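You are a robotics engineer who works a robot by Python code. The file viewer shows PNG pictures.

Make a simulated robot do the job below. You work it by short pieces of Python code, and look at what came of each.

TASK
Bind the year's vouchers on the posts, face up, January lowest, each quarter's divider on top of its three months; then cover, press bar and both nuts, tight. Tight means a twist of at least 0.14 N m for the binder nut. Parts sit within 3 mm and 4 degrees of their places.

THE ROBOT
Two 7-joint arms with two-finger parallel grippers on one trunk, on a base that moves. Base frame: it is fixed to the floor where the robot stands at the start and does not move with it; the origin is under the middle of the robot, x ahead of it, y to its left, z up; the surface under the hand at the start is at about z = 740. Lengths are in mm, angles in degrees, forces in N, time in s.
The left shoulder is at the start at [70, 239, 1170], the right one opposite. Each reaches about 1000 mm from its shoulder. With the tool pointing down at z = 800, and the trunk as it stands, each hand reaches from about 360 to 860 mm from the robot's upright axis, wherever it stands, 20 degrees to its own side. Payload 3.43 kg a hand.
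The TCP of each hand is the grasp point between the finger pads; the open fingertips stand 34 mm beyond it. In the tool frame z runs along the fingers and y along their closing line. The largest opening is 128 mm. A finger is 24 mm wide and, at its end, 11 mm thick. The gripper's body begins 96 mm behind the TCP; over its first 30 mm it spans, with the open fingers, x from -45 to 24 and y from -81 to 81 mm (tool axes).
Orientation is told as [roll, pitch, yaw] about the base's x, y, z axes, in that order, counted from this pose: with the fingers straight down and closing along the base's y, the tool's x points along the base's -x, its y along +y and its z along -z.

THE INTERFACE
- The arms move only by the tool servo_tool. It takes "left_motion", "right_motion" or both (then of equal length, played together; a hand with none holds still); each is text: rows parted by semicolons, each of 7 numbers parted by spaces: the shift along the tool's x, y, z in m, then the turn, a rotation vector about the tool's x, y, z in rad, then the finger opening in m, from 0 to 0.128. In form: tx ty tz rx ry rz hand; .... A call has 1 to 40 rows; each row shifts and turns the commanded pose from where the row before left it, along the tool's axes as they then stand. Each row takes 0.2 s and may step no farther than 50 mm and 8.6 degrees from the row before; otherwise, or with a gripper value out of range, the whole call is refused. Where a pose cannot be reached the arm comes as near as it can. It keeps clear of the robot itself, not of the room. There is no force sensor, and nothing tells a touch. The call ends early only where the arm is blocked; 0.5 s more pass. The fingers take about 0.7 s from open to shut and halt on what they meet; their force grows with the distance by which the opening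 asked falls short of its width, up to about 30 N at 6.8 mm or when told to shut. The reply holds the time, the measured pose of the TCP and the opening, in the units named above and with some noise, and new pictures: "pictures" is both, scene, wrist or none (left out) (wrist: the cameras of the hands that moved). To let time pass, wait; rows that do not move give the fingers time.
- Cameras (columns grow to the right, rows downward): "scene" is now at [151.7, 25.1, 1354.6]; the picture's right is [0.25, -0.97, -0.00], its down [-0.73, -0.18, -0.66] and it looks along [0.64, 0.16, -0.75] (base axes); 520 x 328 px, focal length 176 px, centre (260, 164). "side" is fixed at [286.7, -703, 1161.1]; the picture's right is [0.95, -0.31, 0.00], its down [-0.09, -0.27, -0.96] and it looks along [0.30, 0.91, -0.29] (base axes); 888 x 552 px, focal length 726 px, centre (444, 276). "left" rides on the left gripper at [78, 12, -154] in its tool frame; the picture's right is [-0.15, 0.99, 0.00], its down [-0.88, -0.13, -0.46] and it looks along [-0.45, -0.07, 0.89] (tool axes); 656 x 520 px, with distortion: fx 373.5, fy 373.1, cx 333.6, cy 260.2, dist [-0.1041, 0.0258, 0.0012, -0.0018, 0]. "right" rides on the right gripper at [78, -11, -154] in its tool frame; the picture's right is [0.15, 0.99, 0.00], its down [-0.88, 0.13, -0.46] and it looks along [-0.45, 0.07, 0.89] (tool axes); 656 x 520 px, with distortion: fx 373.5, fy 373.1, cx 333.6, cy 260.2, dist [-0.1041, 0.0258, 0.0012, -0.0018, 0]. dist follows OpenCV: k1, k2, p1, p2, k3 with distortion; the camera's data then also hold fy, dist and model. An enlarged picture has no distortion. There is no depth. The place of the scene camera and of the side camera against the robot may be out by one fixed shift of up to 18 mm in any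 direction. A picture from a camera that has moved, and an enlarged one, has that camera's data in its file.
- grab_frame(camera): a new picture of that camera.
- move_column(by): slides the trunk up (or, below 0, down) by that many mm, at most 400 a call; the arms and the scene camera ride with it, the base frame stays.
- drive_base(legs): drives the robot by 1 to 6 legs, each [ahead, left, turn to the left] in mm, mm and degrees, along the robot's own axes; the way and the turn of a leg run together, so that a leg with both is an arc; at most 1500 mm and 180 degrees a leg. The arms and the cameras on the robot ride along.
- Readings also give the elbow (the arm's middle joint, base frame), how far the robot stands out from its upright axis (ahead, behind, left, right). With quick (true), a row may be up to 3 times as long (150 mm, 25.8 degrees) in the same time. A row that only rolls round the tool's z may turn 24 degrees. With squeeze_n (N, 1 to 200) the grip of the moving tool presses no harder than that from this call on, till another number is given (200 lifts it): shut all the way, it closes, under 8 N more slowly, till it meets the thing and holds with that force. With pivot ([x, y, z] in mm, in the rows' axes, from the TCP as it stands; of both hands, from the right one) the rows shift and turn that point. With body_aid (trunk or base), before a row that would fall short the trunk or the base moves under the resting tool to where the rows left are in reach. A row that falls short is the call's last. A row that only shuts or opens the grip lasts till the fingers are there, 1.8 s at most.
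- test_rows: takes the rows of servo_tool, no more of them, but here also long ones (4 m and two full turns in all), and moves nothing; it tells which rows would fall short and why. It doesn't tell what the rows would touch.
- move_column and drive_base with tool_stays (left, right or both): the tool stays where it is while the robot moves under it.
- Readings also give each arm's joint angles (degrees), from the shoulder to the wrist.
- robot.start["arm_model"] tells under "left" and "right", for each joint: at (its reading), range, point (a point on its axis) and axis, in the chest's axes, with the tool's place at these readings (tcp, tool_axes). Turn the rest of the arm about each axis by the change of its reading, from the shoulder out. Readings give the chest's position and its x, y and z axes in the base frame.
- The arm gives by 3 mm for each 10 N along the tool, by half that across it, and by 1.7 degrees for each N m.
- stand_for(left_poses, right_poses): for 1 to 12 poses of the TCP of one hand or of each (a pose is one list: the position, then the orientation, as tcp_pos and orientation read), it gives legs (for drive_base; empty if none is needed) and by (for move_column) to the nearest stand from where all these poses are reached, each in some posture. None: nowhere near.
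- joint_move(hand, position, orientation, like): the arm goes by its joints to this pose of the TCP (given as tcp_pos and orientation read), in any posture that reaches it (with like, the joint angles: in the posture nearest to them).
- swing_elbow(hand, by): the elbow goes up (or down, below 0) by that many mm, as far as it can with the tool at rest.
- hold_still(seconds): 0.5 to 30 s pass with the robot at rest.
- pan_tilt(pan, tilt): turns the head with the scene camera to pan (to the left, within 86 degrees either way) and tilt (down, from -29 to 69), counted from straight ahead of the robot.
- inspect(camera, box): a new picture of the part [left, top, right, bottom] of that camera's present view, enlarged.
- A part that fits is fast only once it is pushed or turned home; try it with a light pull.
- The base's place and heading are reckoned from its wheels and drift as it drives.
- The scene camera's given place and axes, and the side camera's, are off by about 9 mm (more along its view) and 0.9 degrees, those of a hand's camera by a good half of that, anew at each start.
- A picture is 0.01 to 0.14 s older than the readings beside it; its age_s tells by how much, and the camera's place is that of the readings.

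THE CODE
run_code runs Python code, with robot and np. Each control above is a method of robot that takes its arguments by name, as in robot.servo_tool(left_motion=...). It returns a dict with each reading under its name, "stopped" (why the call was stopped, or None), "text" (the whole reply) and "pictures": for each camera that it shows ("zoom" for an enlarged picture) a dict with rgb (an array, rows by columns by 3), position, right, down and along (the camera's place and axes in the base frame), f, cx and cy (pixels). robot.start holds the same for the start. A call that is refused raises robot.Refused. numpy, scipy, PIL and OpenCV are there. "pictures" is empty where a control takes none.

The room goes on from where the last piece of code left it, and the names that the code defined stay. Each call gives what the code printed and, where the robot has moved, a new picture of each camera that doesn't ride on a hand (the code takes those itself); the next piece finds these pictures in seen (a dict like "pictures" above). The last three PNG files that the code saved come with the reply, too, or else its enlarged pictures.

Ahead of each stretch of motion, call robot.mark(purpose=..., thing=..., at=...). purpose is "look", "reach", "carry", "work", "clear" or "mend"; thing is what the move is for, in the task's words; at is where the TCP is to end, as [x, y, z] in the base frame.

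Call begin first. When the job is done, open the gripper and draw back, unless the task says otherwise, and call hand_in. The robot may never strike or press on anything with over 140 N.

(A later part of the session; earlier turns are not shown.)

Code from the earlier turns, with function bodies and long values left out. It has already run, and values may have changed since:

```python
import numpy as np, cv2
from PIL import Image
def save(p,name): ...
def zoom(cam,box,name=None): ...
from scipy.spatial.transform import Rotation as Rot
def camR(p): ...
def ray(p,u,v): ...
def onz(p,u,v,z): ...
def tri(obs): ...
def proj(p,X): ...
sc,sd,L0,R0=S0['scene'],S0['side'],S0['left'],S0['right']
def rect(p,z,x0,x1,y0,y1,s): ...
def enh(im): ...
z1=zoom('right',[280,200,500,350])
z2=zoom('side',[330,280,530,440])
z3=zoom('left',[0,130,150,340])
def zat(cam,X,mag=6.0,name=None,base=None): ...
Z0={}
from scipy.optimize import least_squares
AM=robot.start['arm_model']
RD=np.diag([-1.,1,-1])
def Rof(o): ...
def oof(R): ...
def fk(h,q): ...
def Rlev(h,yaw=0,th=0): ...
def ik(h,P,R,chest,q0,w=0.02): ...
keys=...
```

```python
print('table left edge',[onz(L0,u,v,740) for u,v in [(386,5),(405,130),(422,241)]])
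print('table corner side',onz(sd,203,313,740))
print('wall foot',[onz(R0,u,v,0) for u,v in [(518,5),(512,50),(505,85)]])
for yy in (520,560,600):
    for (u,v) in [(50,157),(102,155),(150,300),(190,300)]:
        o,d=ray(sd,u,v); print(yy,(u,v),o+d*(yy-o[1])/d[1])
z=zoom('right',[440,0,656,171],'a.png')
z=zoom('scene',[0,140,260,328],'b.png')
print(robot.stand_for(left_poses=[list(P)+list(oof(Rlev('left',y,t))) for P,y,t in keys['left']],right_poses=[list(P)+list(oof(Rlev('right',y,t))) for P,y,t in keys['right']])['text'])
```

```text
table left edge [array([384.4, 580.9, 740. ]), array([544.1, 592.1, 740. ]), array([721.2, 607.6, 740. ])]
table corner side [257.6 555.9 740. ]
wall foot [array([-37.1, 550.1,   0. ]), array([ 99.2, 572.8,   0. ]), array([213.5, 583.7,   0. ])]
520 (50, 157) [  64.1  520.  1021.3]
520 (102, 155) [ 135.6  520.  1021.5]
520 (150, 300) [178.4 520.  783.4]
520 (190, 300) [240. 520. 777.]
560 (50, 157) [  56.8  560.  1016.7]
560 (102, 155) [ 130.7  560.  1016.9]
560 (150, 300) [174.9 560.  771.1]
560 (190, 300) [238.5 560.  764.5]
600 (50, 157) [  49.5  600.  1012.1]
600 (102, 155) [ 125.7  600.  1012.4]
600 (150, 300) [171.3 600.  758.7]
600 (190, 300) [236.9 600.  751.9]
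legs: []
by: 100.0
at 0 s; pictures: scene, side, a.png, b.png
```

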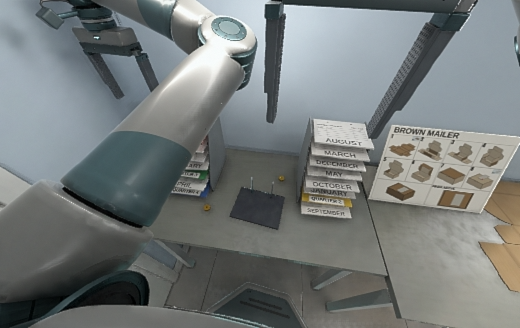

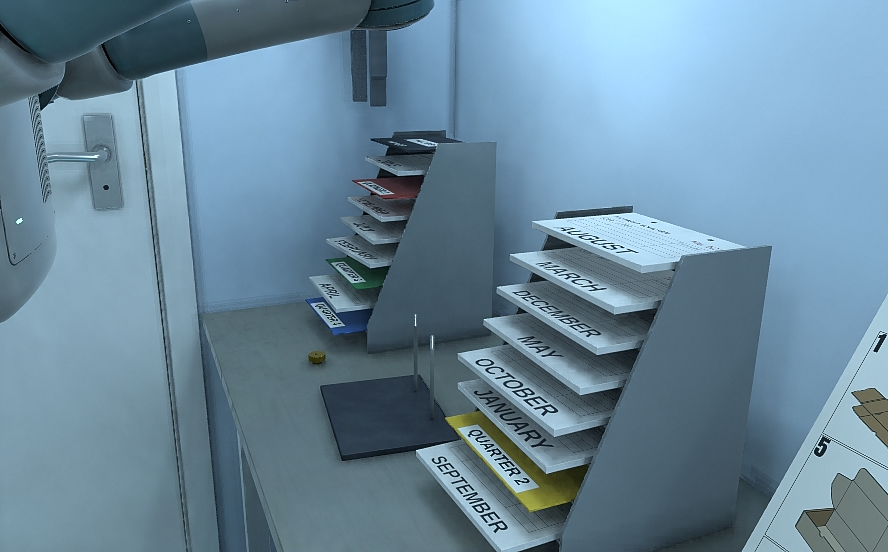

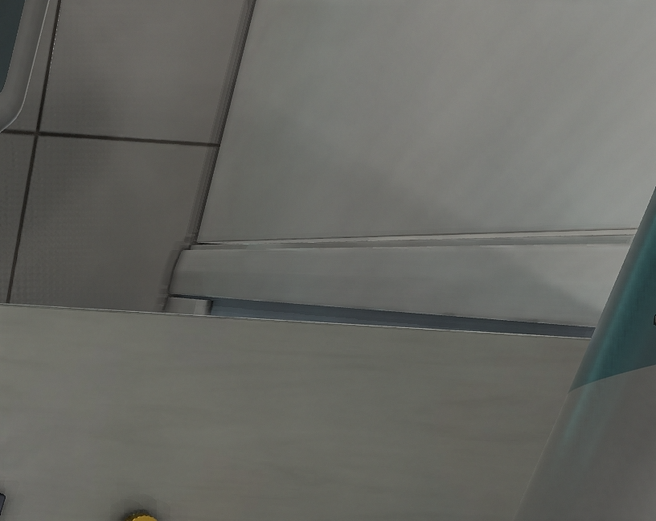

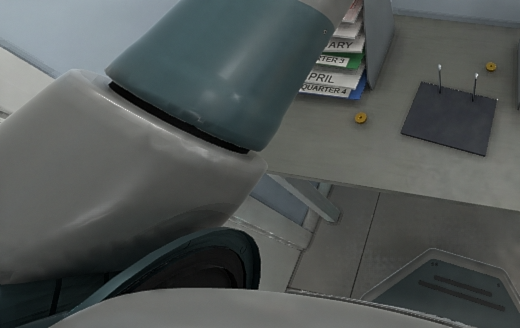

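```python
Z0['r_base']=zoom('right',[315,130,455,250])
Z0['r_rack']=zoom('right',[120,165,310,400])
Z0['r_lrack']=zoom('right',[470,160,620,320])
Z0['l_rack']=zoom('left',[100,30,390,390])
Z0['r_nutL']=zoom('right',[437,133,547,220],'a.png')
Z0['s_nutL']=zoom('side',[243,310,391,402],'b.png')
def rows_txt(rows): return ';'.join(' '.join('%.6f'%v for v in r) for r in rows)
print(robot.test_rows(left_motion=rows_txt([[0,-0.04,0,0,0,0,0.1]]*4))['text'])
```

```text
left hand would fall short: row 4 (row 4: the arm would meet the robot's body; short by 8.0 mm and 0.0 degrees; another posture of the arm reaches the last pose; with body_aid the robot looks for a place from which the rows are in reach)
at 0 s; pictures: scene, side, a.png, b.png
```

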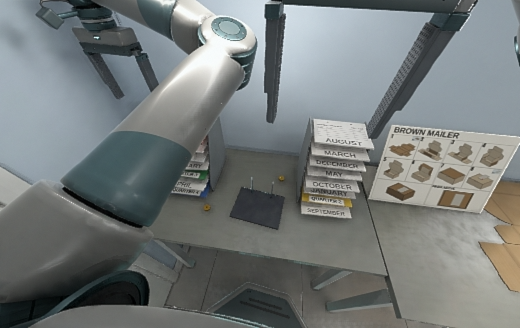

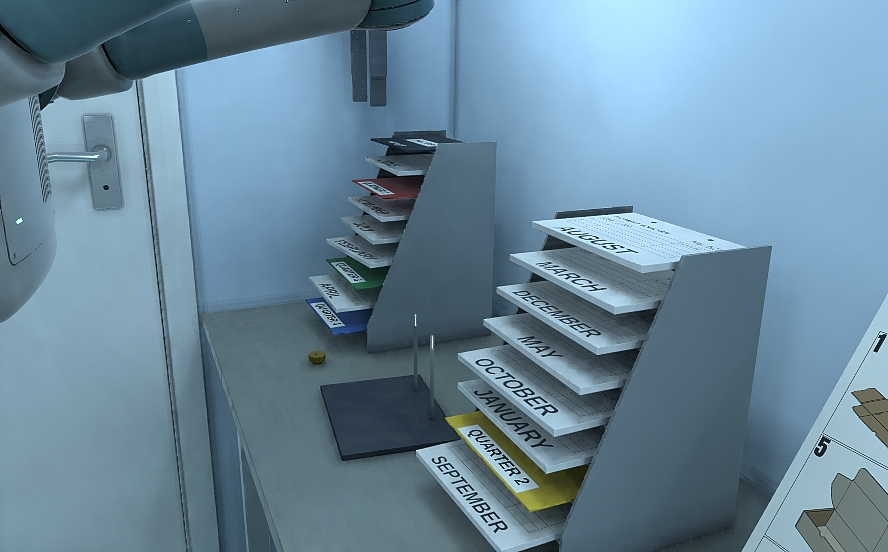

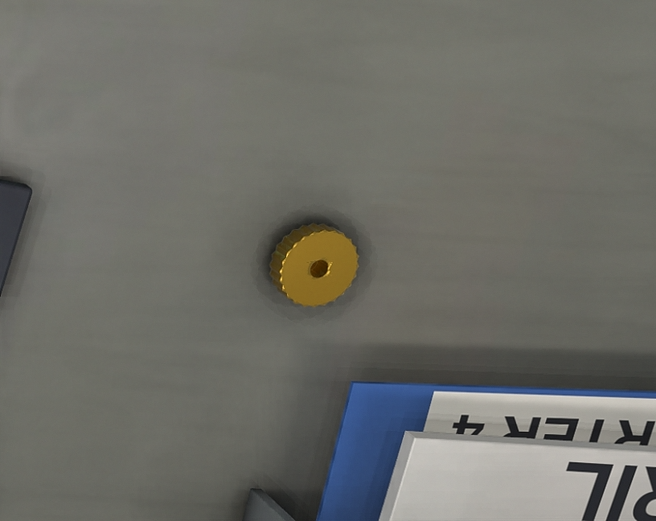

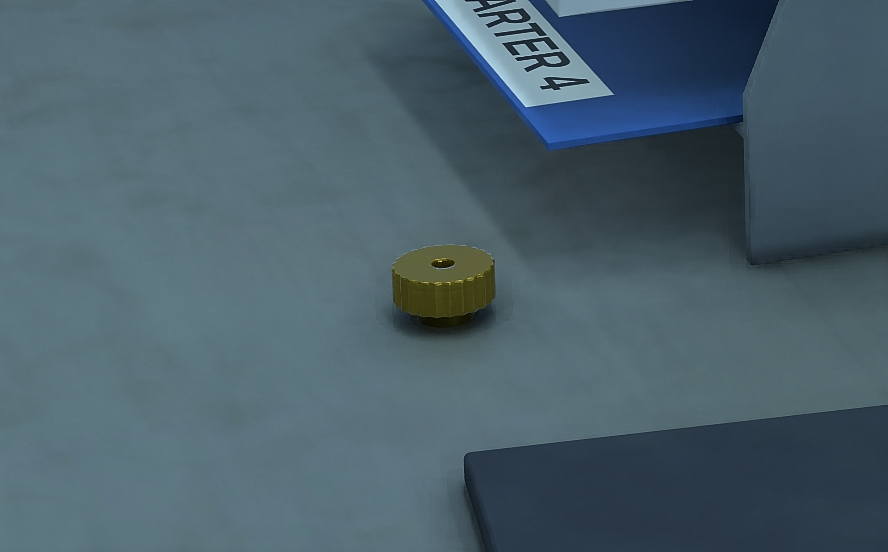

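```python
def Rz(a): return Rot.from_euler('z',a,degrees=True).as_matrix()
def simpath(h,qa,qb,cp,hd,n=8):
    for s in np.linspace(0,1,n+1):
        q=np.array(qa)*(1-s)+np.array(qb)*s
        p,r,pts=fk(h,q);W=lambda v:Rz(hd)@v+cp
        print(round(s,2),'tcp',W(p),'tip',W(p+r[:,2]*34),'cam',W(p+r@np.array([90,0,-154])),'wrist',W(pts[5]),'elbow',W(pts[3]))
cp=np.array([-300,25,1168.]);hd=5
def ikw(h,P,R,q0,cp=cp,hd=hd,w=0.02): return ik(h,Rz(-hd)@(np.array(P)-cp),Rz(-hd)@R,np.zeros(3),np.array(q0,float),w)
qa,_=ik('left',np.array([534.6,372,1131.5]),Rof([0,0,0]),np.array([9,0,1165]),np.array(AM['left']['at']));print(qa)
for s7 in (-80,100):
  qb,e=ikw('left',[370,385,900],Rlev('left',4) if s7<0 else Rlev('right',4),[10,15,0,100,0,-30,s7]);print(qb,e)
  simpath('left',qa,qb,cp,hd)
qb,e=ikw('right',[360,-230,900],Rlev('right',15),[10,10,-20,100,0,-30,80]);print(qb,e)
simpath('right',AM['right']['at'],qb,cp,hd)
```

```text
[104.5 -20.   78.6  98.   72.5 112.   98.3]
[  7.9  13.3  -1.7 112.7   2.3 -30.4 -78.5] 0.0012918739081923616
0.0 tcp [ 196.3  476.3 1137.2] tip [ 195.4  471.6 1103.5] cam [ 110.6  489.9 1293. ] wrist [ 202.4  508.9 1370.8] elbow [ 150.8  187.2 1280.5]
0.12 tcp [ 118.   593.9 1114.1] tip [ 106.5  603.1 1083.4] cam [  87.1  561.  1286.7] wrist [ 197.9  530.1 1326.8] elbow [ 169.4  217.8 1200.5]
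0.25 tcp [  48.2  672.8 1161. ] tip [  27.   692.3 1143. ] cam [  95.2  599.2 1316.6] wrist [ 195.7  537.5 1286.1] elbow [ 169.8  246.2 1116.3]
0.38 tcp [  31.6  699.6 1248.8] tip [   7.7  723.8 1249.4] cam [ 151.6  599.3 1334.6] wrist [ 197.6  531.9 1244.1] elbow [ 151.4  272.4 1032.4]
0.5 tcp [  86.6  674.9 1325. ] tip [  69.9  697.9 1343.6] cam [ 232.   575.3 1297.3] wrist [ 202.4  514.8 1195.9] elbow [114.6 296.3 953.2]
0.62 tcp [ 195.2  611.3 1337.9] tip [ 193.7  629.1 1366.8] cam [ 290.5  546.9 1201.5] wrist [ 205.7  487.8 1137. ] elbow [ 60.9 318.2 882.9]
0.75 tcp [ 311.2  529.  1260.2] tip [ 327.1  539.9 1288.2] cam [ 298.2  523.9 1082.4] wrist [ 200.6  452.9 1066.1] elbow [ -7.2 338.1 825.4]
0.88 tcp [ 381.6  448.3 1101.1] tip [ 410.8  453.4 1117.8] cam [262.9 500.7 978.7] wrist [179.3 412.3 985. ] elbow [-86.7 356.6 783.8]
1.0 tcp [370. 385. 900.] tip [403.9 387.4 900. ] cam [210.1 464.  900. ] wrist [134.6 368.5 900. ] elbow [-173.4  374.   760.5]
[  7.9  13.3  -1.7 112.7   2.3 -30.4 101.5] 0.0012908125644046137
0.0 tcp [ 196.3  476.3 1137.2] tip [ 195.4  471.6 1103.5] cam [ 110.6  489.9 1293. ] wrist [ 202.4  508.9 1370.8] elbow [ 150.8  187.2 1280.5]
0.12 tcp [ 118.   593.8 1114.1] tip [ 106.5  603.  1083.4] cam [  86.9  527.3 1276.6] wrist [ 197.9  530.1 1326.8] elbow [ 169.4  217.8 1200.5]
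0.25 tcp [  48.2  672.8 1161. ] tip [  26.9  692.3 1142.9] cam [  74.1  543.8 1281.4] wrist [ 195.7  537.5 1286.1] elbow [ 169.8  246.2 1116.3]
0.38 tcp [  31.5  699.6 1248.7] tip [   7.6  723.8 1249.4] cam [  86.2  535.8 1293.3] wrist [ 197.6  532.  1244.1] elbow [ 151.4  272.5 1032.4]
0.5 tcp [  86.5  674.9 1324.9] tip [  69.8  697.9 1343.5] cam [ 126.4  504.5 1290.5] wrist [ 202.4  514.9 1195.9] elbow [114.6 296.4 953.2]
0.62 tcp [ 195.1  611.4 1337.9] tip [ 193.5  629.2 1366.8] cam [ 183.5  455.3 1252.3] wrist [ 205.7  487.9 1137. ] elbow [ 60.9 318.3 882.9]
0.75 tcp [ 311.1  529.  1260.3] tip [ 327.   539.9 1288.3] cam [ 234.7  396.5 1168.5] wrist [ 200.6  453.  1066.1] elbow [ -7.3 338.2 825.4]
0.88 tcp [ 381.6  448.3 1101.1] tip [ 410.7  453.4 1117.9] cam [ 254.2  337.  1044.4] wrist [179.2 412.5 985. ] elbow [-86.7 356.7 783.8]
1.0 tcp [370. 385. 900.] tip [403.9 387.4 900. ] cam [222.6 284.5 900. ] wrist [134.6 368.6 900. ] elbow [-173.4  374.2  760.5]
[ 15.5  56.2 -42.1 120.  -40.8 -37.7   2. ] 0.013970027251447855
0.0 tcp [  50.5   45.6 1258.8] tip [  50.8   45.7 1224.8] cam [ -40.2   37.5 1412.2] wrist [  48.9   45.4 1494.8] elbow [ 181.  -222.4 1336.2]
0.12 tcp [  44.9   80.9 1229.3] tip [  33.3   91.5 1199.2] cam [  14.9   40.2 1400.4] wrist [ 125.7    7.1 1438.4] elbow [ 203.6 -263.7 1251.5]
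0.25 tcp [  59.2  109.  1226.2] tip [  40.9  129.5 1206.2] cam [  84.4   31.  1384.7] wrist [ 185.9  -33.3 1365.5] elbow [ 204.1 -306.  1166.5]
0.38 tcp [ 104.7  120.2 1229.3] tip [  87.2  148.3 1221.8] cam [ 164.8    4.  1350.6] wrist [ 226.1  -75.3 1281.5] elbow [ 183.6 -348.8 1087.3]
0.5 tcp [ 177.4  106.3 1216.7] tip [ 167.8  138.7 1220.2] cam [ 242.4  -43.5 1288.5] wrist [ 244.7 -118.7 1192.8] elbow [ 144.9 -391.4 1019.6]
0.62 tcp [ 260.6   62.5 1173.7] tip [ 263.3   94.9 1183.5] cam [ 299.  -109.9 1199. ] wrist [ 241.9 -162.7 1105.4] elbow [  92.3 -432.9  967.8]
0.75 tcp [ 331.2  -11.8 1097.8] tip [ 347.2   16.2 1108.3] cam [ 319.2 -189.7 1092.9] wrist [ 219.7 -206.6 1024.8] elbow [  31.3 -472.6  934.9]
0.88 tcp [ 368.3 -112.2  999.9] tip [ 395.1  -92.4 1006.4] cam [ 296.4 -275.   987.4] wrist [ 181.7 -249.7  955.3] elbow [ -32.1 -509.5  921.9]
1.0 tcp [ 360. -230.  900.] tip [ 392.8 -221.2  900. ] cam [ 234.5 -356.8  900. ] wrist [ 132.  -291.1  900. ] elbow [ -92.  -542.9  927.9]
at 0 s; pictures: none, as the robot has not moved
```

```python
from scipy.optimize import minimize
HP=np.array([[0,75,34],[0,-75,34],[24,81,-96],[24,-81,-96],[-45,81,-96],[-45,-81,-96],[30,81,-160],[-45,-81,-160],[110,12,-160],[100,40,-180],[100,-20,-180],[0,0,0]],float)
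def handpts(h,q,cp,hd):
    p,r,pts=fk(h,q);P=np.vstack([p+HP@r.T,pts[5]+[0,55,0],pts[5]+[55,0,0],pts[5]+[0,0,-55],pts[3]+[0,65,0]])
    return P@Rz(hd).T+cp, P, p
wall=lambda x:560+0.098*x
cp0=np.array([5.,0,1168]);qs=np.array(AM['left']['at'])
qb,e=ikw('left',[380,385,900],Rlev('left',4),[10,15,0,100,0,-30,-80])
def seg(h,qa,qc,cp,hd,mar,first=False):
    c=0;pa=fk(h,qa)[0];pc=fk(h,qc)[0];info=[1e9,1e9,1e9,0]
    for s in np.linspace(0,1,9)[1:]:
        W,P,p=handpts(h,qa*(1-s)+qc*s,cp,hd)
        d=wall(W[:,0])-W[:,1];m=mar*min(1,0.35+s*2) if first else mar
        c+=np.sum(np.maximum(0,m-d)**2);info[0]=min(info[0],d.min())
        dh=np.linalg.norm(P-[80,0,170],axis=1);c+=np.sum(np.maximum(0,220-dh)**2);info[1]=min(info[1],dh.min())
        c+=np.sum(np.maximum(0,W[:,0]-680)**2)
        rk=np.maximum(W[:,2]-1050,(420+np.clip(W[:,2]-775,0,270)*0.5-W[:,0]));c+=np.sum(np.maximum(0,30-rk)**2);info[2]=min(info[2],rk.min())
        c+=np.sum(np.maximum(0,160-P[:,1])**2)
        u=(pc-pa);t=np.clip((p-pa)@u/(u@u+1e-9),0,1);dv=np.linalg.norm(p-pa-t*u);c+=max(0,dv-140)**2;info[3]=max(info[3],dv)
        c+=max(0,min(pa[2],pc[2])-25-p[2])**2
    return c,np.round(info)
rg=np.array(AM['left']['range'])
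def cost(qm): return seg('left',qs,qm,cp0,0,90,True)[0]+seg('left',qm,qb,cp,hd,70)[0]+0.05*(np.sum((qm-qs)**2)+np.sum((qm-qb)**2))
res=[]
for q0 in ([80,-10,20,90,40,60,40],[70,0,0,110,30,30,0],[90,-10,40,90,100,80,60]):
    s=minimize(cost,np.array(q0,float),bounds=[(a+5,b-5) for a,b in rg],method='L-BFGS-B',options=dict(maxiter=40))
    res.append((s.fun,s.x));print(round(s.fun),s.x,seg('left',qs,s.x,cp0,0,90,True),seg('left',s.x,qb,cp,hd,70))
qm=min(res,key=lambda t:t[0])[1]
simpath('left',qs,qm,cp0,0,4);simpath('left',qm,qb,cp,hd,6)
```

```text
3854 [ 97.4 -18.   18.8  67.3  45.9 110.  -75.2] (np.float64(555.7600504030937), array([ 45., 436.,  88.,  53.])) (np.float64(26.51629448226522), array([ 66., 483.,  31., 143.]))
7014 [ 46.9 -18.   16.9  96.2  -6.4 109.9 -88.2] (np.float64(2364.0022768863414), array([ 38., 381.,  26., 100.])) (np.float64(1237.2498240746747), array([ 97., 390.,  31., 165.]))
6978 [ 84.8 -18.    2.4 109.2 116.1 110.   -2.5] (np.float64(2985.069963971822), array([ 38., 395.,  79.,  73.])) (np.float64(941.1374135665153), array([ 43., 438.,  31., 130.]))
0.0 tcp [ 529.7  490.6 1136.7] tip [ 530.   490.6 1102.7] cam [ 438.5  490.5 1290. ] wrist [ 528.   490.5 1372.7] elbow [ 484.5  174.1 1261.7]
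0.25 tcp [ 526.8  495.  1223.7] tip [ 522.8  503.9 1191.2] cam [ 481.8  513.6 1395.3] wrist [ 555.   432.9 1449.6] elbow [ 482.4  161.5 1261.5]
0.5 tcp [ 521.8  474.2 1314.9] tip [ 513.6  491.6 1286.8] cam [ 557.9  471.8 1489.5] wrist [ 578.7  353.5 1509.5] elbow [ 479.8  147.5 1260.3]
0.75 tcp [ 514.6  425.8 1402.4] tip [ 502.5  449.9 1381.6] cam [ 627.5  376.5 1531.3] wrist [ 598.8  259.1 1546.5] elbow [ 476.6  132.3 1257.9]
1.0 tcp [ 505.5  350.4 1477.1] tip [ 489.6  378.2 1465.5] cam [ 656.9  265.  1516.9] wrist [ 615.6  157.9 1557.7] elbow [ 473.   116.3 1254. ]
0.0 tcp [ 168.   417.7 1477.1] tip [ 149.8  443.9 1465.5] cam [ 326.3  345.8 1516.9] wrist [ 294.5  235.5 1557.7] elbow [ 156.   181.7 1254. ]
0.17 tcp [ 190.6  468.8 1471.6] tip [ 169.4  494.8 1477. ] cam [ 352.4  408.8 1426.7] wrist [ 337.6  288.1 1434. ] elbow [ 170.3  218.9 1148.4]
0.33 tcp [ 241.2  473.1 1457.8] tip [ 225.6  494.1 1479.6] cam [ 364.8  445.6 1332.2] wrist [ 349.2  327.5 1306.7] elbow [ 153.9  254.1 1040.7]
0.5 tcp [ 319.6  446.6 1400.9] tip [ 317.8  460.  1432.1] cam [ 364.8  462.3 1229. ] wrist [ 331.7  354.  1184.2] elbow [107.4 286.9 940.2]
0.67 tcp [ 395.7  411.6 1278.6] tip [ 411.   417.8 1308.3] cam [ 345.9  466.8 1116.5] wrist [ 289.   368.5 1072.5] elbow [ 34.4 317.6 855.9]
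0.83 tcp [ 426.4  387.5 1099.1] tip [ 455.3  389.7 1116.7] cam [ 299.   466.2 1002. ] wrist [225.2 372.7 976.6] elbow [-58.8 346.2 795. ]
1.0 tcp [380. 385. 900.] tip [413.9 387.4 900. ] cam [220.1 464.  900. ] wrist [144.6 368.5 900. ] elbow [-164.2  373.3  762.3]
at 0 s; pictures: none, as the robot has not moved
```

```python
from scipy.spatial.transform import Slerp
ST={k:v for k,v in robot.start.items() if k not in('pictures','arm_model','text')}
OPEN={'left':128.,'right':128.}
def upd(r):
    for k,v in r.items():
        if k not in('pictures','text'): ST[k]=v
    if r.get('stopped'): print('STOPPED:',r['stopped'])
    return r
def pose(h): return np.array(ST[h+'_tcp_pos'],float),Rof(ST[h+'_orientation'])
def show(h=None):
    for k in ([h] if h else ['left','right']):
        print(k,ST[k+'_tcp_pos'],ST[k+'_orientation'],'open',ST[k+'_opening'],'elbow',ST[k+'_elbow'],'q',ST[k+'_joint angles'])
def plan(P0,R0,o0,wps,n=None):
    """wps: (P,R,opening,speed mm/row,blend mm); straight legs with rounded corners"""
    Ps=[np.array(P0,float)];Rs=[R0];Os=[o0];Vs=[];Bs=[0]
    for w in wps:
        Ps.append(np.array(w[0],float));Rs.append(Rs[-1] if w[1] is None else w[1]);Os.append(Os[-1] if w[2] is None else w[2]);Vs.append(w[3]);Bs.append(w[4] if len(w)>4 else 0)
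    m=len(wps);L=[np.linalg.norm(Ps[i+1]-Ps[i]) for i in range(m)]
    T=[max(L[i]/Vs[i],np.degrees(Rot.from_matrix(Rs[i].T@Rs[i+1]).magnitude())/min(7.5,Vs[i]/3.+0.5),0.6) for i in range(m)]
    tk=np.r_[0,np.cumsum(T)];N=n or int(np.ceil(tk[-1]-1e-6+ (1 if Vs[-1]>15 or Vs[0]>15 else 0)))
    u=np.arange(1,N+1)/N
    if N>=5: # gentle start and end
        w=np.ones(N);w[0]=0.6 if Vs[0]>15 else 1;w[-1]=0.5 if Vs[-1]>15 else 1;u=np.cumsum(w)/w.sum()
    sl=Slerp(tk,Rot.from_matrix(np.array(Rs)))
    def lin(t): return np.array([np.interp(t,tk,np.array(Ps)[:,j]) for j in range(3)])
    out=[]
    for t in np.clip(u*tk[-1],0,tk[-1]):
        P=lin(t)
        for i in range(1,m):
            if Bs[i]>0:
                ta=tk[i]-T[i-1]*min(0.5,Bs[i]/max(L[i-1],1e-6));tb=tk[i]+T[i]*min(0.5,Bs[i]/max(L[i],1e-6))
                if ta<t<tb:
                    s=0.5*(t-ta)/(tk[i]-ta) if t<tk[i] else 0.5+0.5*(t-tk[i])/(tb-tk[i])
                    P=(1-s)**2*lin(ta)+2*s*(1-s)*Ps[i]+s*s*lin(tb)
        out.append((P,sl(t).as_matrix(),float(np.interp(t,tk,Os))))
    return out
def torows(P0,R0,path):
    rows=[];P,R=np.array(P0,float),R0
    for Pn,Rn,o in path:
        rows.append(list(R.T@(Pn-P)/1000)+list(Rot.from_matrix(R.T@Rn).as_rotvec())+[min(0.128,max(0,o/1000))]);P,R=Pn,Rn
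    return rows
def mkrows(h,wps,n=None):
    P0,R0=pose(h);return torows(P0,R0,plan(P0,R0,OPEN[h],wps,n))
def test(h,wps):
    rows=mkrows(h,wps);t=robot.test_rows(**{h+'_motion':rows_txt(rows)})['text'];print(len(rows),'rows:',t);return t
def go(h,wps,**kw):
    rows=mkrows(h,wps);r=upd(robot.servo_tool(**{h+'_motion':rows_txt(rows)},pictures='none',**kw));OPEN[h]=rows[-1][6]*1000;return r
robot.mark(purpose='reach',thing='February voucher (left hand clear of the wall first)',at=[534,377,1140])
P,R=pose('left')
r=go('left',[(P+[0,-115,8],None,70,35)]);print(r['text'])
```

```text
time: 2.3
left_tcp_pos: [532.5, 391.2, 1143.5]
left_orientation: [-0.1, 0.0, 0.1]
left_opening: 69.9
left_joint angles: [97.1, -23.7, 65.2, 104.1, 76.1, 114.8, 95.1]
left_elbow: [468.8, 91.8, 1232.7]
left hand out of reach, approached as far as the arm can: row 5 (row 5: joint 2, 6 at its end (1 is at the shoulder); short by 15.0 mm and 0.0 degrees)
right_tcp_pos: [361.4, -8.4, 1256.8]
right_orientation: [0.0, 0.2, 0.0]
right_opening: 128.1
right_joint angles: [110.4, 10.0, -55.0, 111.4, -54.0, 115.0, -64.0]
right_elbow: [461.9, -288.3, 1335.2]
left joints allow a turn about the tool's z of: [260.0, -70.0]
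trunk travel left (down, up): [-650.0, 290.0]
robot x, y, heading: [-2.1, -1.2, 0.1]
stands out: [581.0, 299.0, 458.0, 364.0]
chest position: [4.4, -0.4, 1168.8]
chest axes: [[1.0, 0.0, -0.0041], [0.0, 1.0, -0.0002], [0.0041, 0.0002, 1.0]]
head pan, tilt: [14.2, 48.3]
at 2 s; pictures: scene, side
```

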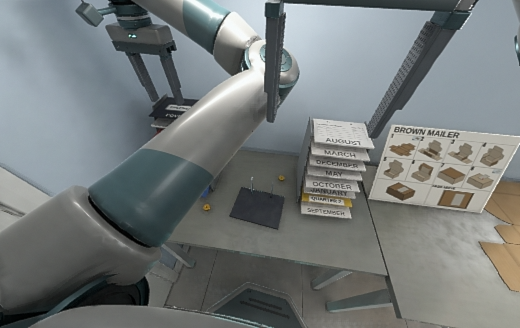

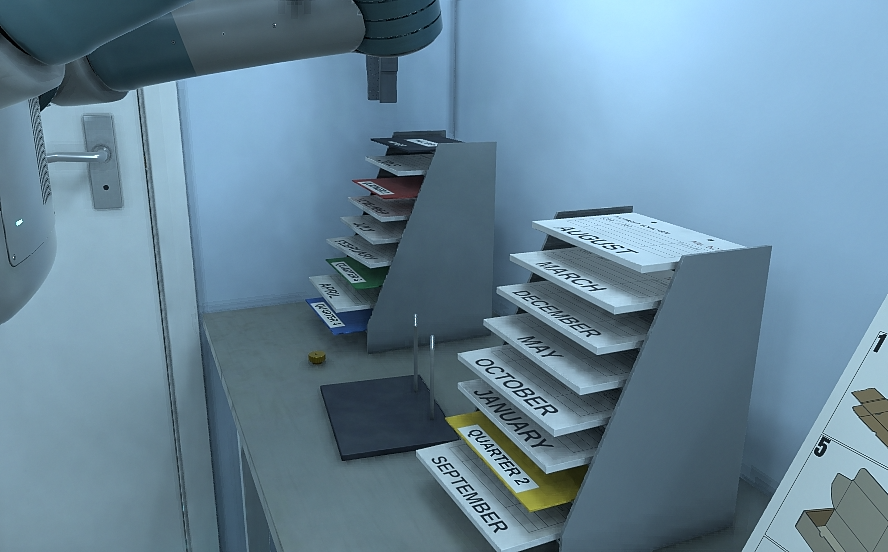

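```python
L1=robot.grab_frame(camera='left'); print(L1.keys()); L1=L1['pictures']['left']; save(L1,'left.png')
Z0['l1_rack']=zoom('left',[200,0,560,390])
Z0['sc_grip']=zoom('scene',[90,0,210,110],'a.png')
robot.mark(purpose='reach',thing='January voucher (stand back for a level hand)',at=[58,40,1257])
r=upd(robot.drive_base(legs=[[-300,35,4]]));print(r['text'])
```

```text
dict_keys(['stopped', 'text', 'taken', 'pictures'])
time: 4.8
left_tcp_pos: [200.2, 454.6, 1142.3]
left_orientation: [-0.1, -0.2, 4.1]
left_opening: 69.9
left_joint angles: [97.1, -23.7, 65.2, 104.1, 76.1, 114.9, 95.1]
left_elbow: [160.9, 150.5, 1232.4]
right_tcp_pos: [57.6, 41.2, 1258.1]
right_orientation: [0.0, 0.0, 4.1]
right_opening: 128.1
right_joint angles: [110.5, 10.0, -54.9, 111.4, -54.0, 115.0, -63.9]
right_elbow: [180.2, -231.0, 1337.0]
trunk travel left (down, up): [-649.0, 291.0]
robot x, y, heading: [-302.3, 25.3, 4.2]
stands out: [580.0, 299.0, 458.0, 364.0]
chest position: [-298.9, 25.2, 1168.7]
chest axes: [[0.9975, 0.0701, -0.0032], [-0.0701, 0.9975, -0.0003], [0.0032, 0.0005, 1.0]]
head pan, tilt: [14.2, 48.3]
at 5 s; pictures: scene, side, left.png, a.png
```

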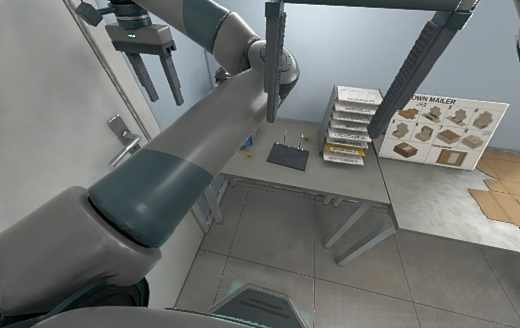

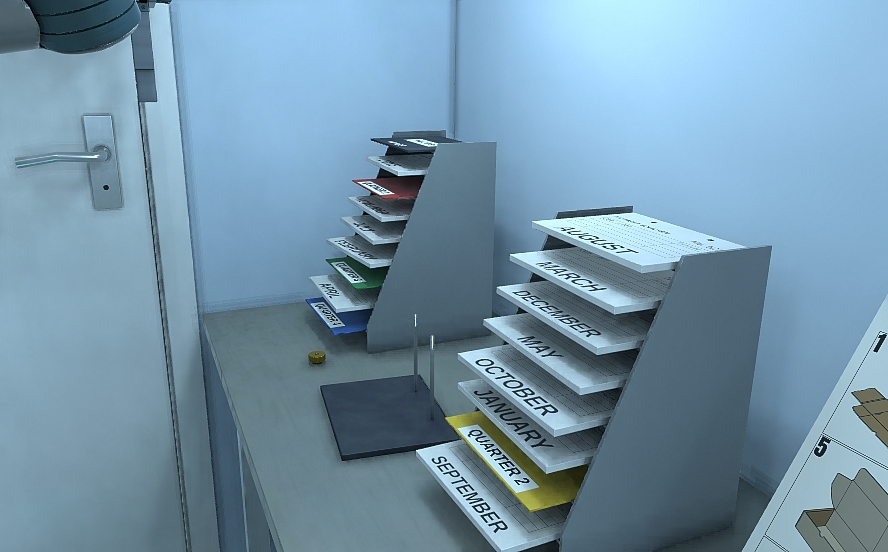

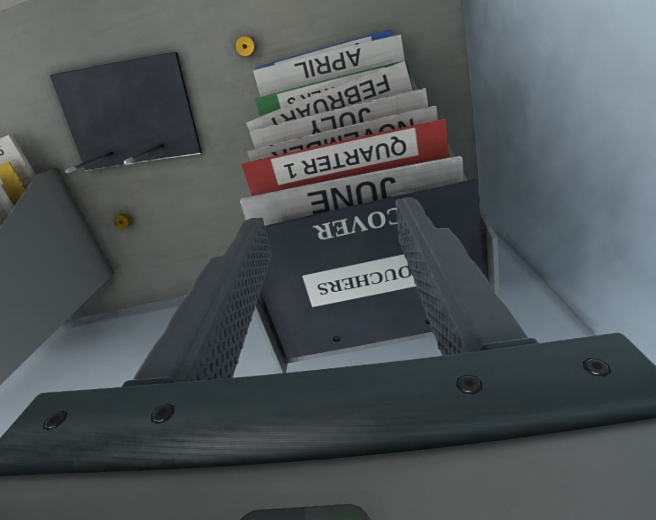

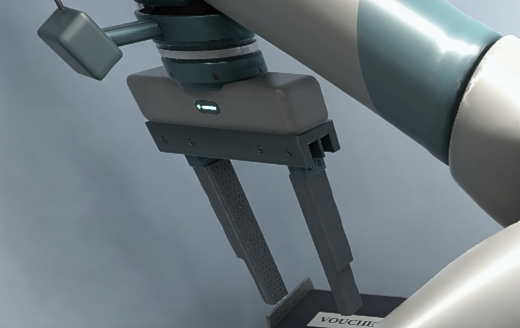

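```python
def grab(c): return robot.grab_frame(camera=c)['pictures'][c]
L2=grab('left');R2=grab('right');save(L2,'left.png');save(R2,'right.png')
Z0['sc2']=zoom('scene',[230,80,400,190],'a.png')
Z0['side_ltip']=zoom('side',[80,40,228,132])
Z0['sc2_ltip']=zoom('scene',[115,62,202,117])
cp=np.array(ST['chest position']);hd=4.1
test('left',[(np.array([300,400,1060.]),Rof([45,-30,-55]),40,35,60),(np.array([380,390,900.]),Rlev('left',4),22,35)])
test('left',[(np.array([380,390,900.]),Rlev('left',4),22,35)])
test('right',[(np.array([370,-200,900.]),Rlev('right',12),22,35)])
qb,e=ikw('right',[390,-215,900],Rlev('right',12),[10,5,-15,100,0,-30,-80],cp,hd);print(qb,e)
simpath('right',ST['right_joint angles'],qb,cp,hd)
```

```text
18 rows: left hand would fall short: row 1, 2, 3, 4, 5, 6, 7, 8, 9, 10, 11, 12, 13, 14, 15, 16, 17, 18 (row 1: joint 2, 6 at its end (1 is at the shoulder); short by 8.0 mm and 4.0 degrees; another posture of the arm reaches the last pose; with body_aid the robot looks for a place from which the rows are in reach)
17 rows: left hand would fall short: row 1, 2, 3, 4, 5, 6, 7, 8, 9, 10, 11, 12, 13, 14, 15, 16, 17 (row 1: joint 2, 6 at its end (1 is at the shoulder); short by 10.0 mm and 4.0 degrees; another posture of the arm reaches the last pose; with body_aid the robot looks for a place from which the rows are in reach)
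18 rows: right hand would fall short: row 11, 12, 13, 14, 15, 16, 17, 18 (row 11: joint 4 at its end (1 is at the shoulder); short by 31.0 mm and 7.0 degrees; another posture of the arm reaches the last pose; with body_aid the robot looks for a place from which the rows are in reach)
[  4.5  20.8  -5.  116.3   8.7 -28.2 -76.5] 0.003561530607069317
0.0 tcp [  51.9   40.4 1260.9] tip [  52.1   40.5 1226.9] cam [ -39.1   33.6 1414.3] wrist [  50.1   40.  1496.9] elbow [ 177.8 -229.7 1337.8]
0.12 tcp [   5.5   76.4 1252.5] tip [ -10.    85.7 1223.7] cam [  -4.4   16.  1420. ] wrist [ 112.9   11.6 1452.4] elbow [ 204.8 -239.9 1245.9]
0.25 tcp [ -12.1   92.5 1291.5] tip [ -38.2  108.7 1276.8] cam [  50.4  -13.2 1420.9] wrist [ 168.8  -19.9 1393.2] elbow [ 210.3 -252.  1150.8]
0.38 tcp [  24.    84.6 1345.4] tip [  -3.2  104.6 1349. ] cam [ 122.4  -53.1 1401.8] wrist [ 213.1  -54.5 1320.6] elbow [ 194.1 -265.7 1057.2]
0.5 tcp [ 113.8   52.4 1373.5] tip [  95.4   73.3 1393.1] cam [ 199.9 -102.2 1351.6] wrist [ 241.7  -92.  1237.7] elbow [ 157.3 -281.1  970.4]
0.62 tcp [ 232.7   -0.3 1343.5] tip [ 229.9   18.7 1371.6] cam [ 266.3 -157.8 1266.8] wrist [ 251.5 -132.2 1148.7] elbow [ 101.8 -298.   894.9]
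0.75 tcp [ 341.9  -67.5 1243.3] tip [ 356.5  -52.1 1269.9] cam [ 304.8 -217.  1153.4] wrist [ 240.8 -174.6 1058.9] elbow [  30.9 -316.   834.6]
0.88 tcp [ 402.8 -141.6 1085.1] tip [ 430.7 -130.5 1101.1] cam [ 303.4 -277.  1025.2] wrist [ 209.4 -218.8  974.1] elbow [ -51.4 -334.8  792.9]
1.0 tcp [ 390. -215.  900.] tip [ 423.3 -207.9  900. ] cam [ 258.1 -335.1  900. ] wrist [ 159.2 -264.1  900. ] elbow [-140.5 -354.   771.8]
at 5 s; pictures: scene, side, left.png, right.png, a.png
```

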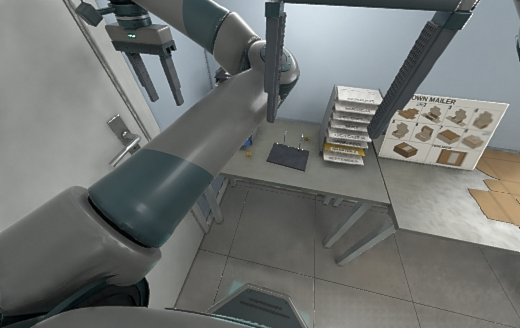

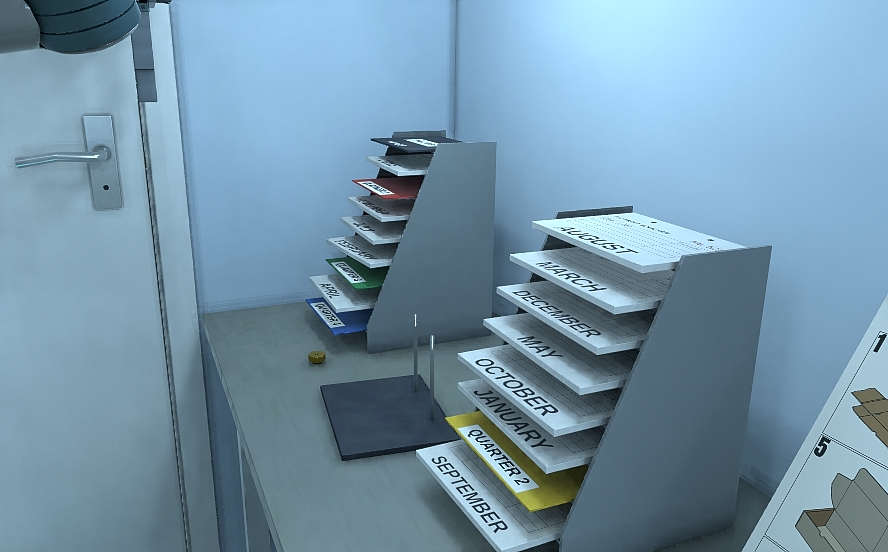

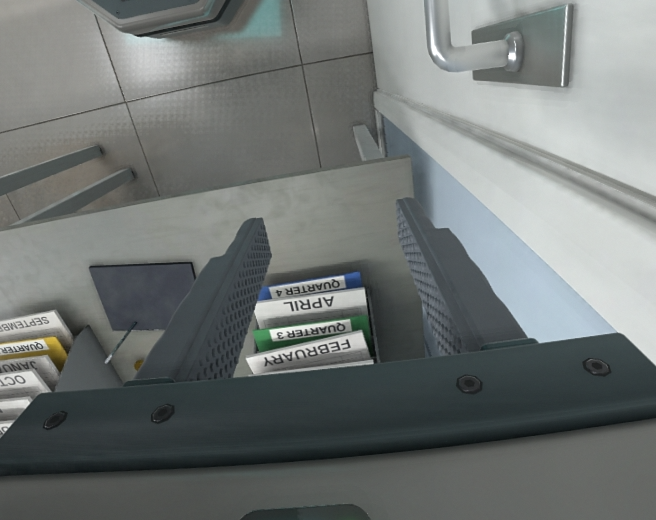

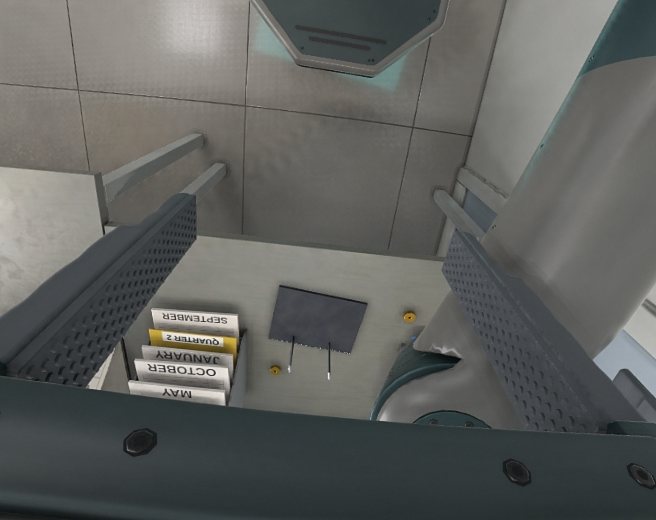

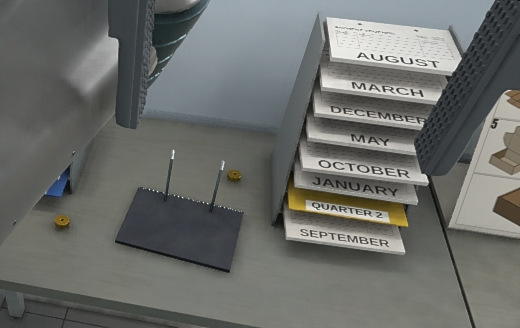

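```python
Rt=Rlev('right',2)
qb,e=ikw('right',[390,-210,890],Rt,[10,5,-15,100,0,-30,-80],cp,hd);print(qb,e)
robot.mark(purpose='reach',thing='January voucher',at=[390,-210,890])
try:
    r=upd(robot.joint_move(hand='right',position=[390,-210,890],orientation=[float(a) for a in oof(Rt)],like=[float(a) for a in qb]));print(r['text'])
    R3=grab('right');save(R3,'right.png')
except robot.Refused as ex: print('refused',ex)
```

```text
[  3.9   7.5  -0.8 116.5  -4.5 -31.  -78.7] 0.0019529773350138362
time: 10.9
left_tcp_pos: [202.4, 452.3, 1142.2]
left_orientation: [0.1, 0.1, 4.1]
left_opening: 69.9
left_joint angles: [97.1, -23.7, 65.2, 104.0, 76.1, 114.9, 95.3]
left_elbow: [160.2, 152.0, 1232.7]
right_tcp_pos: [390.1, -210.4, 890.5]
right_orientation: [-90.0, 0.0, 92.3]
right_opening: 128.1
right_joint angles: [26.9, 47.8, -54.4, 117.4, -40.3, -57.5, -2.0]
right_elbow: [-41.1, -497.8, 901.5]
trunk travel left (down, up): [-649.0, 291.0]
robot x, y, heading: [-302.2, 25.3, 4.2]
stands out: [710.0, 299.0, 456.0, 624.0]
chest position: [-297.8, 22.7, 1169.2]
chest axes: [[0.9975, 0.0699, -0.0038], [-0.0699, 0.9976, 0.001], [0.0038, -0.0008, 1.0]]
head pan, tilt: [14.2, 48.3]
at 11 s; pictures: scene, side, right.png
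```

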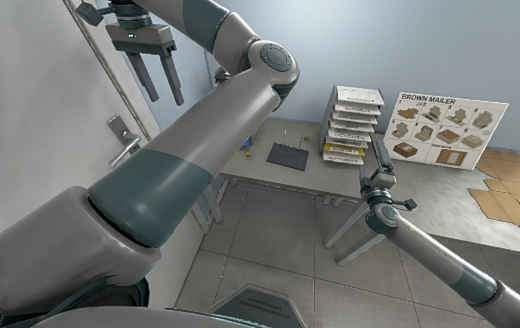

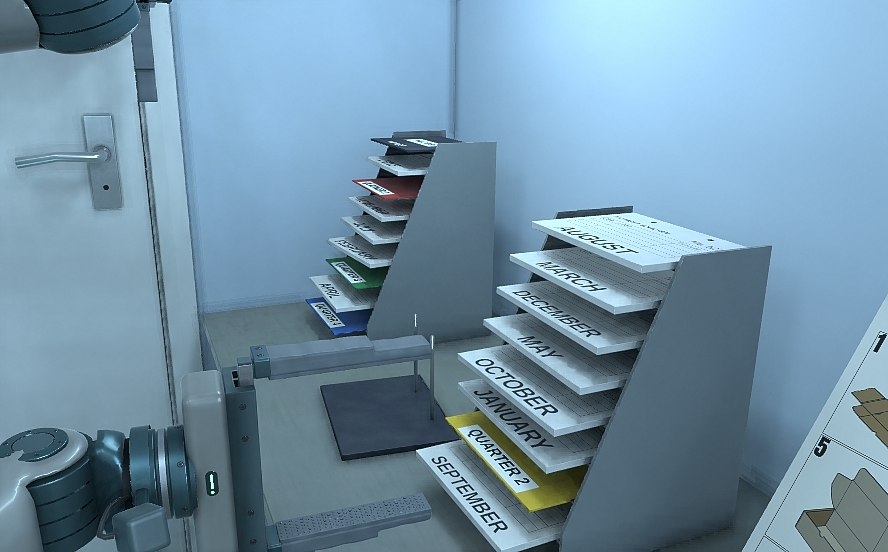

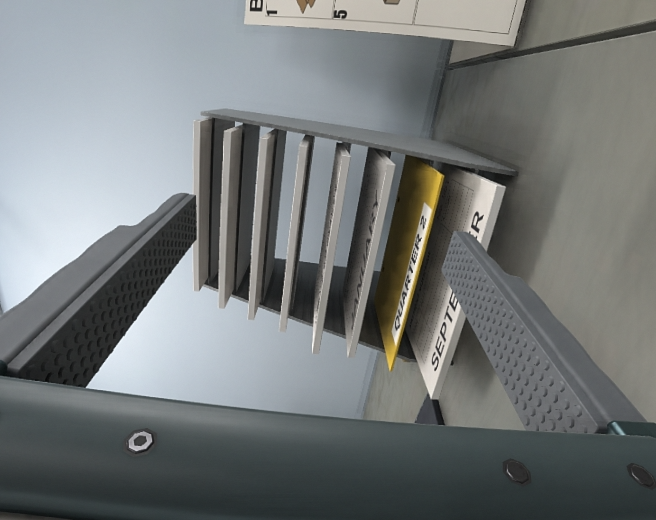

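```python
Z0['r3_low']=zoom('right',[330,60,560,300],'a.png')
Z0['r3_all']=zoom('right',[170,100,450,380],'b.png')
z=zoom('scene',[370,90,520,230],'c.png')
Z0['sd3_tipU']=zoom('side',[330,300,478,392]);Z0['sd3_tipD']=zoom('side',[330,460,478,552]);Z0['sd3_body']=zoom('side',[100,330,450,552])
Z0['sc3_tip']=zoom('scene',[335,130,422,185])
POSE3={h:pose(h) for h in ('left','right')}
```

```text
at 11 s; pictures: a.png, b.png, c.png
```

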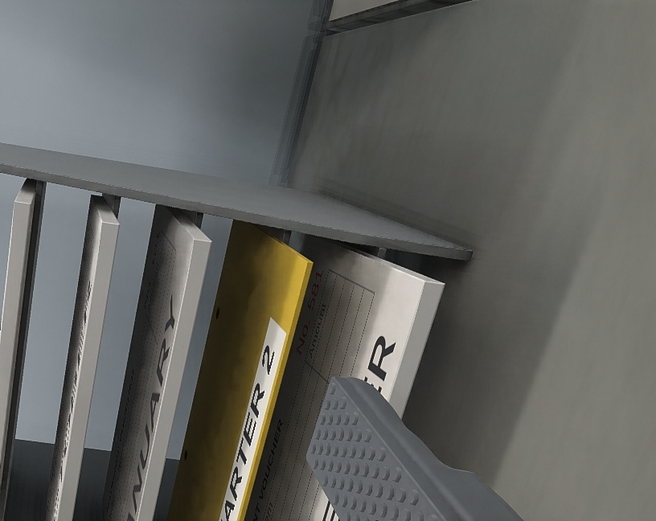

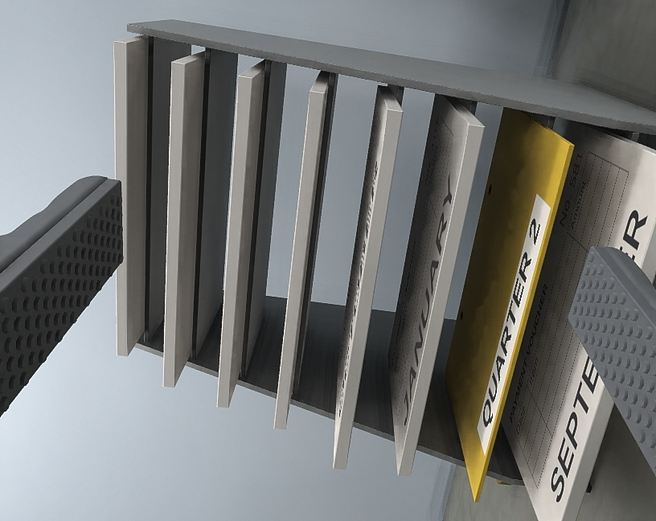

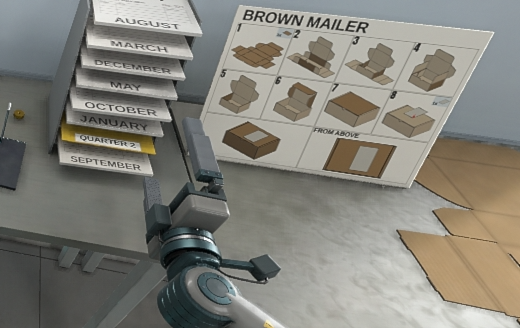

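```python
z=zoom('scene',[215,160,365,255],'a.png')
z=zoom('side',[190,300,400,552],'b.png')
z=zoom('left',[180,130,440,380],'c.png')
```

```text
at 11 s; pictures: a.png, b.png, c.png
```

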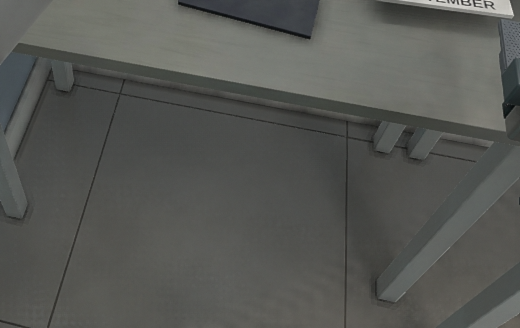

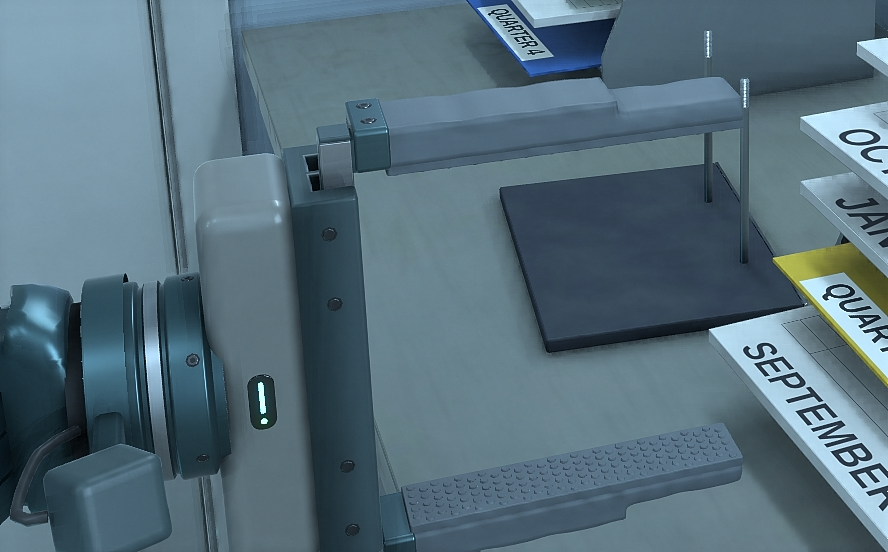

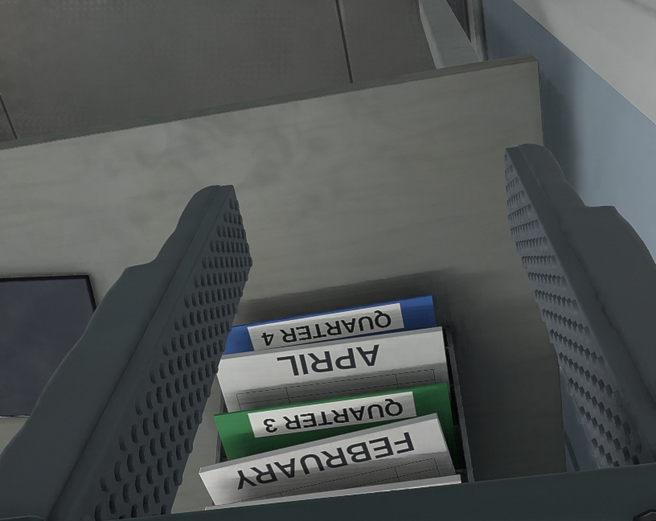

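```python
robot.mark(purpose='look',thing='press bar',at=[390,-210,890])
r=upd(robot.pan_tilt(pan=-45,tilt=35))
z=zoom('scene',[130,60,390,224],'a.png')
z=zoom('scene',[260,100,520,264],'b.png')
```

```text
at 13 s; pictures: scene, side, a.png, b.png
```

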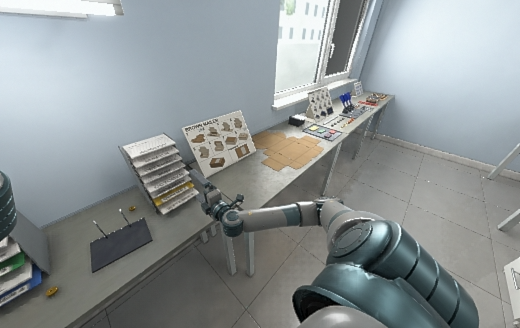

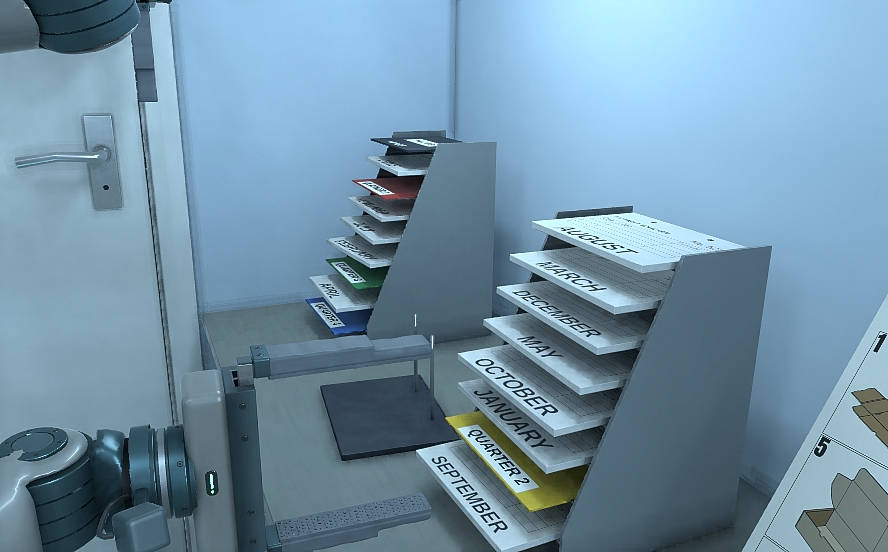

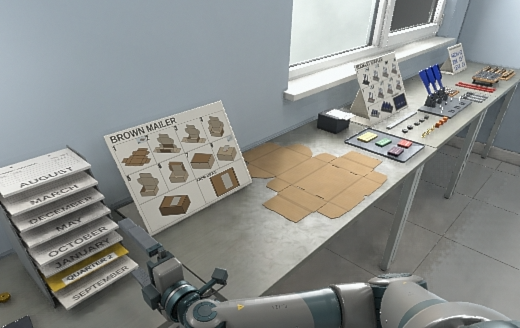

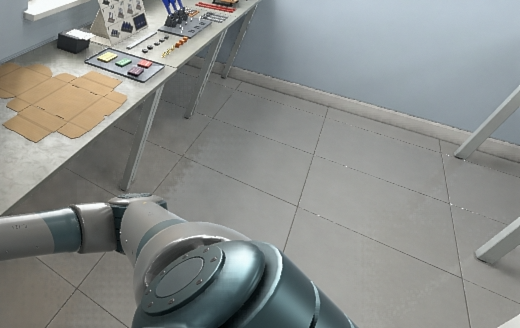

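```python
z=zoom('scene',[280,85,400,160],'a.png')
z=zoom('scene',[0,190,190,328],'b.png')
z=zoom('side',[400,360,460,400],'c.png')
```

```text
at 13 s; pictures: a.png, b.png, c.png
```

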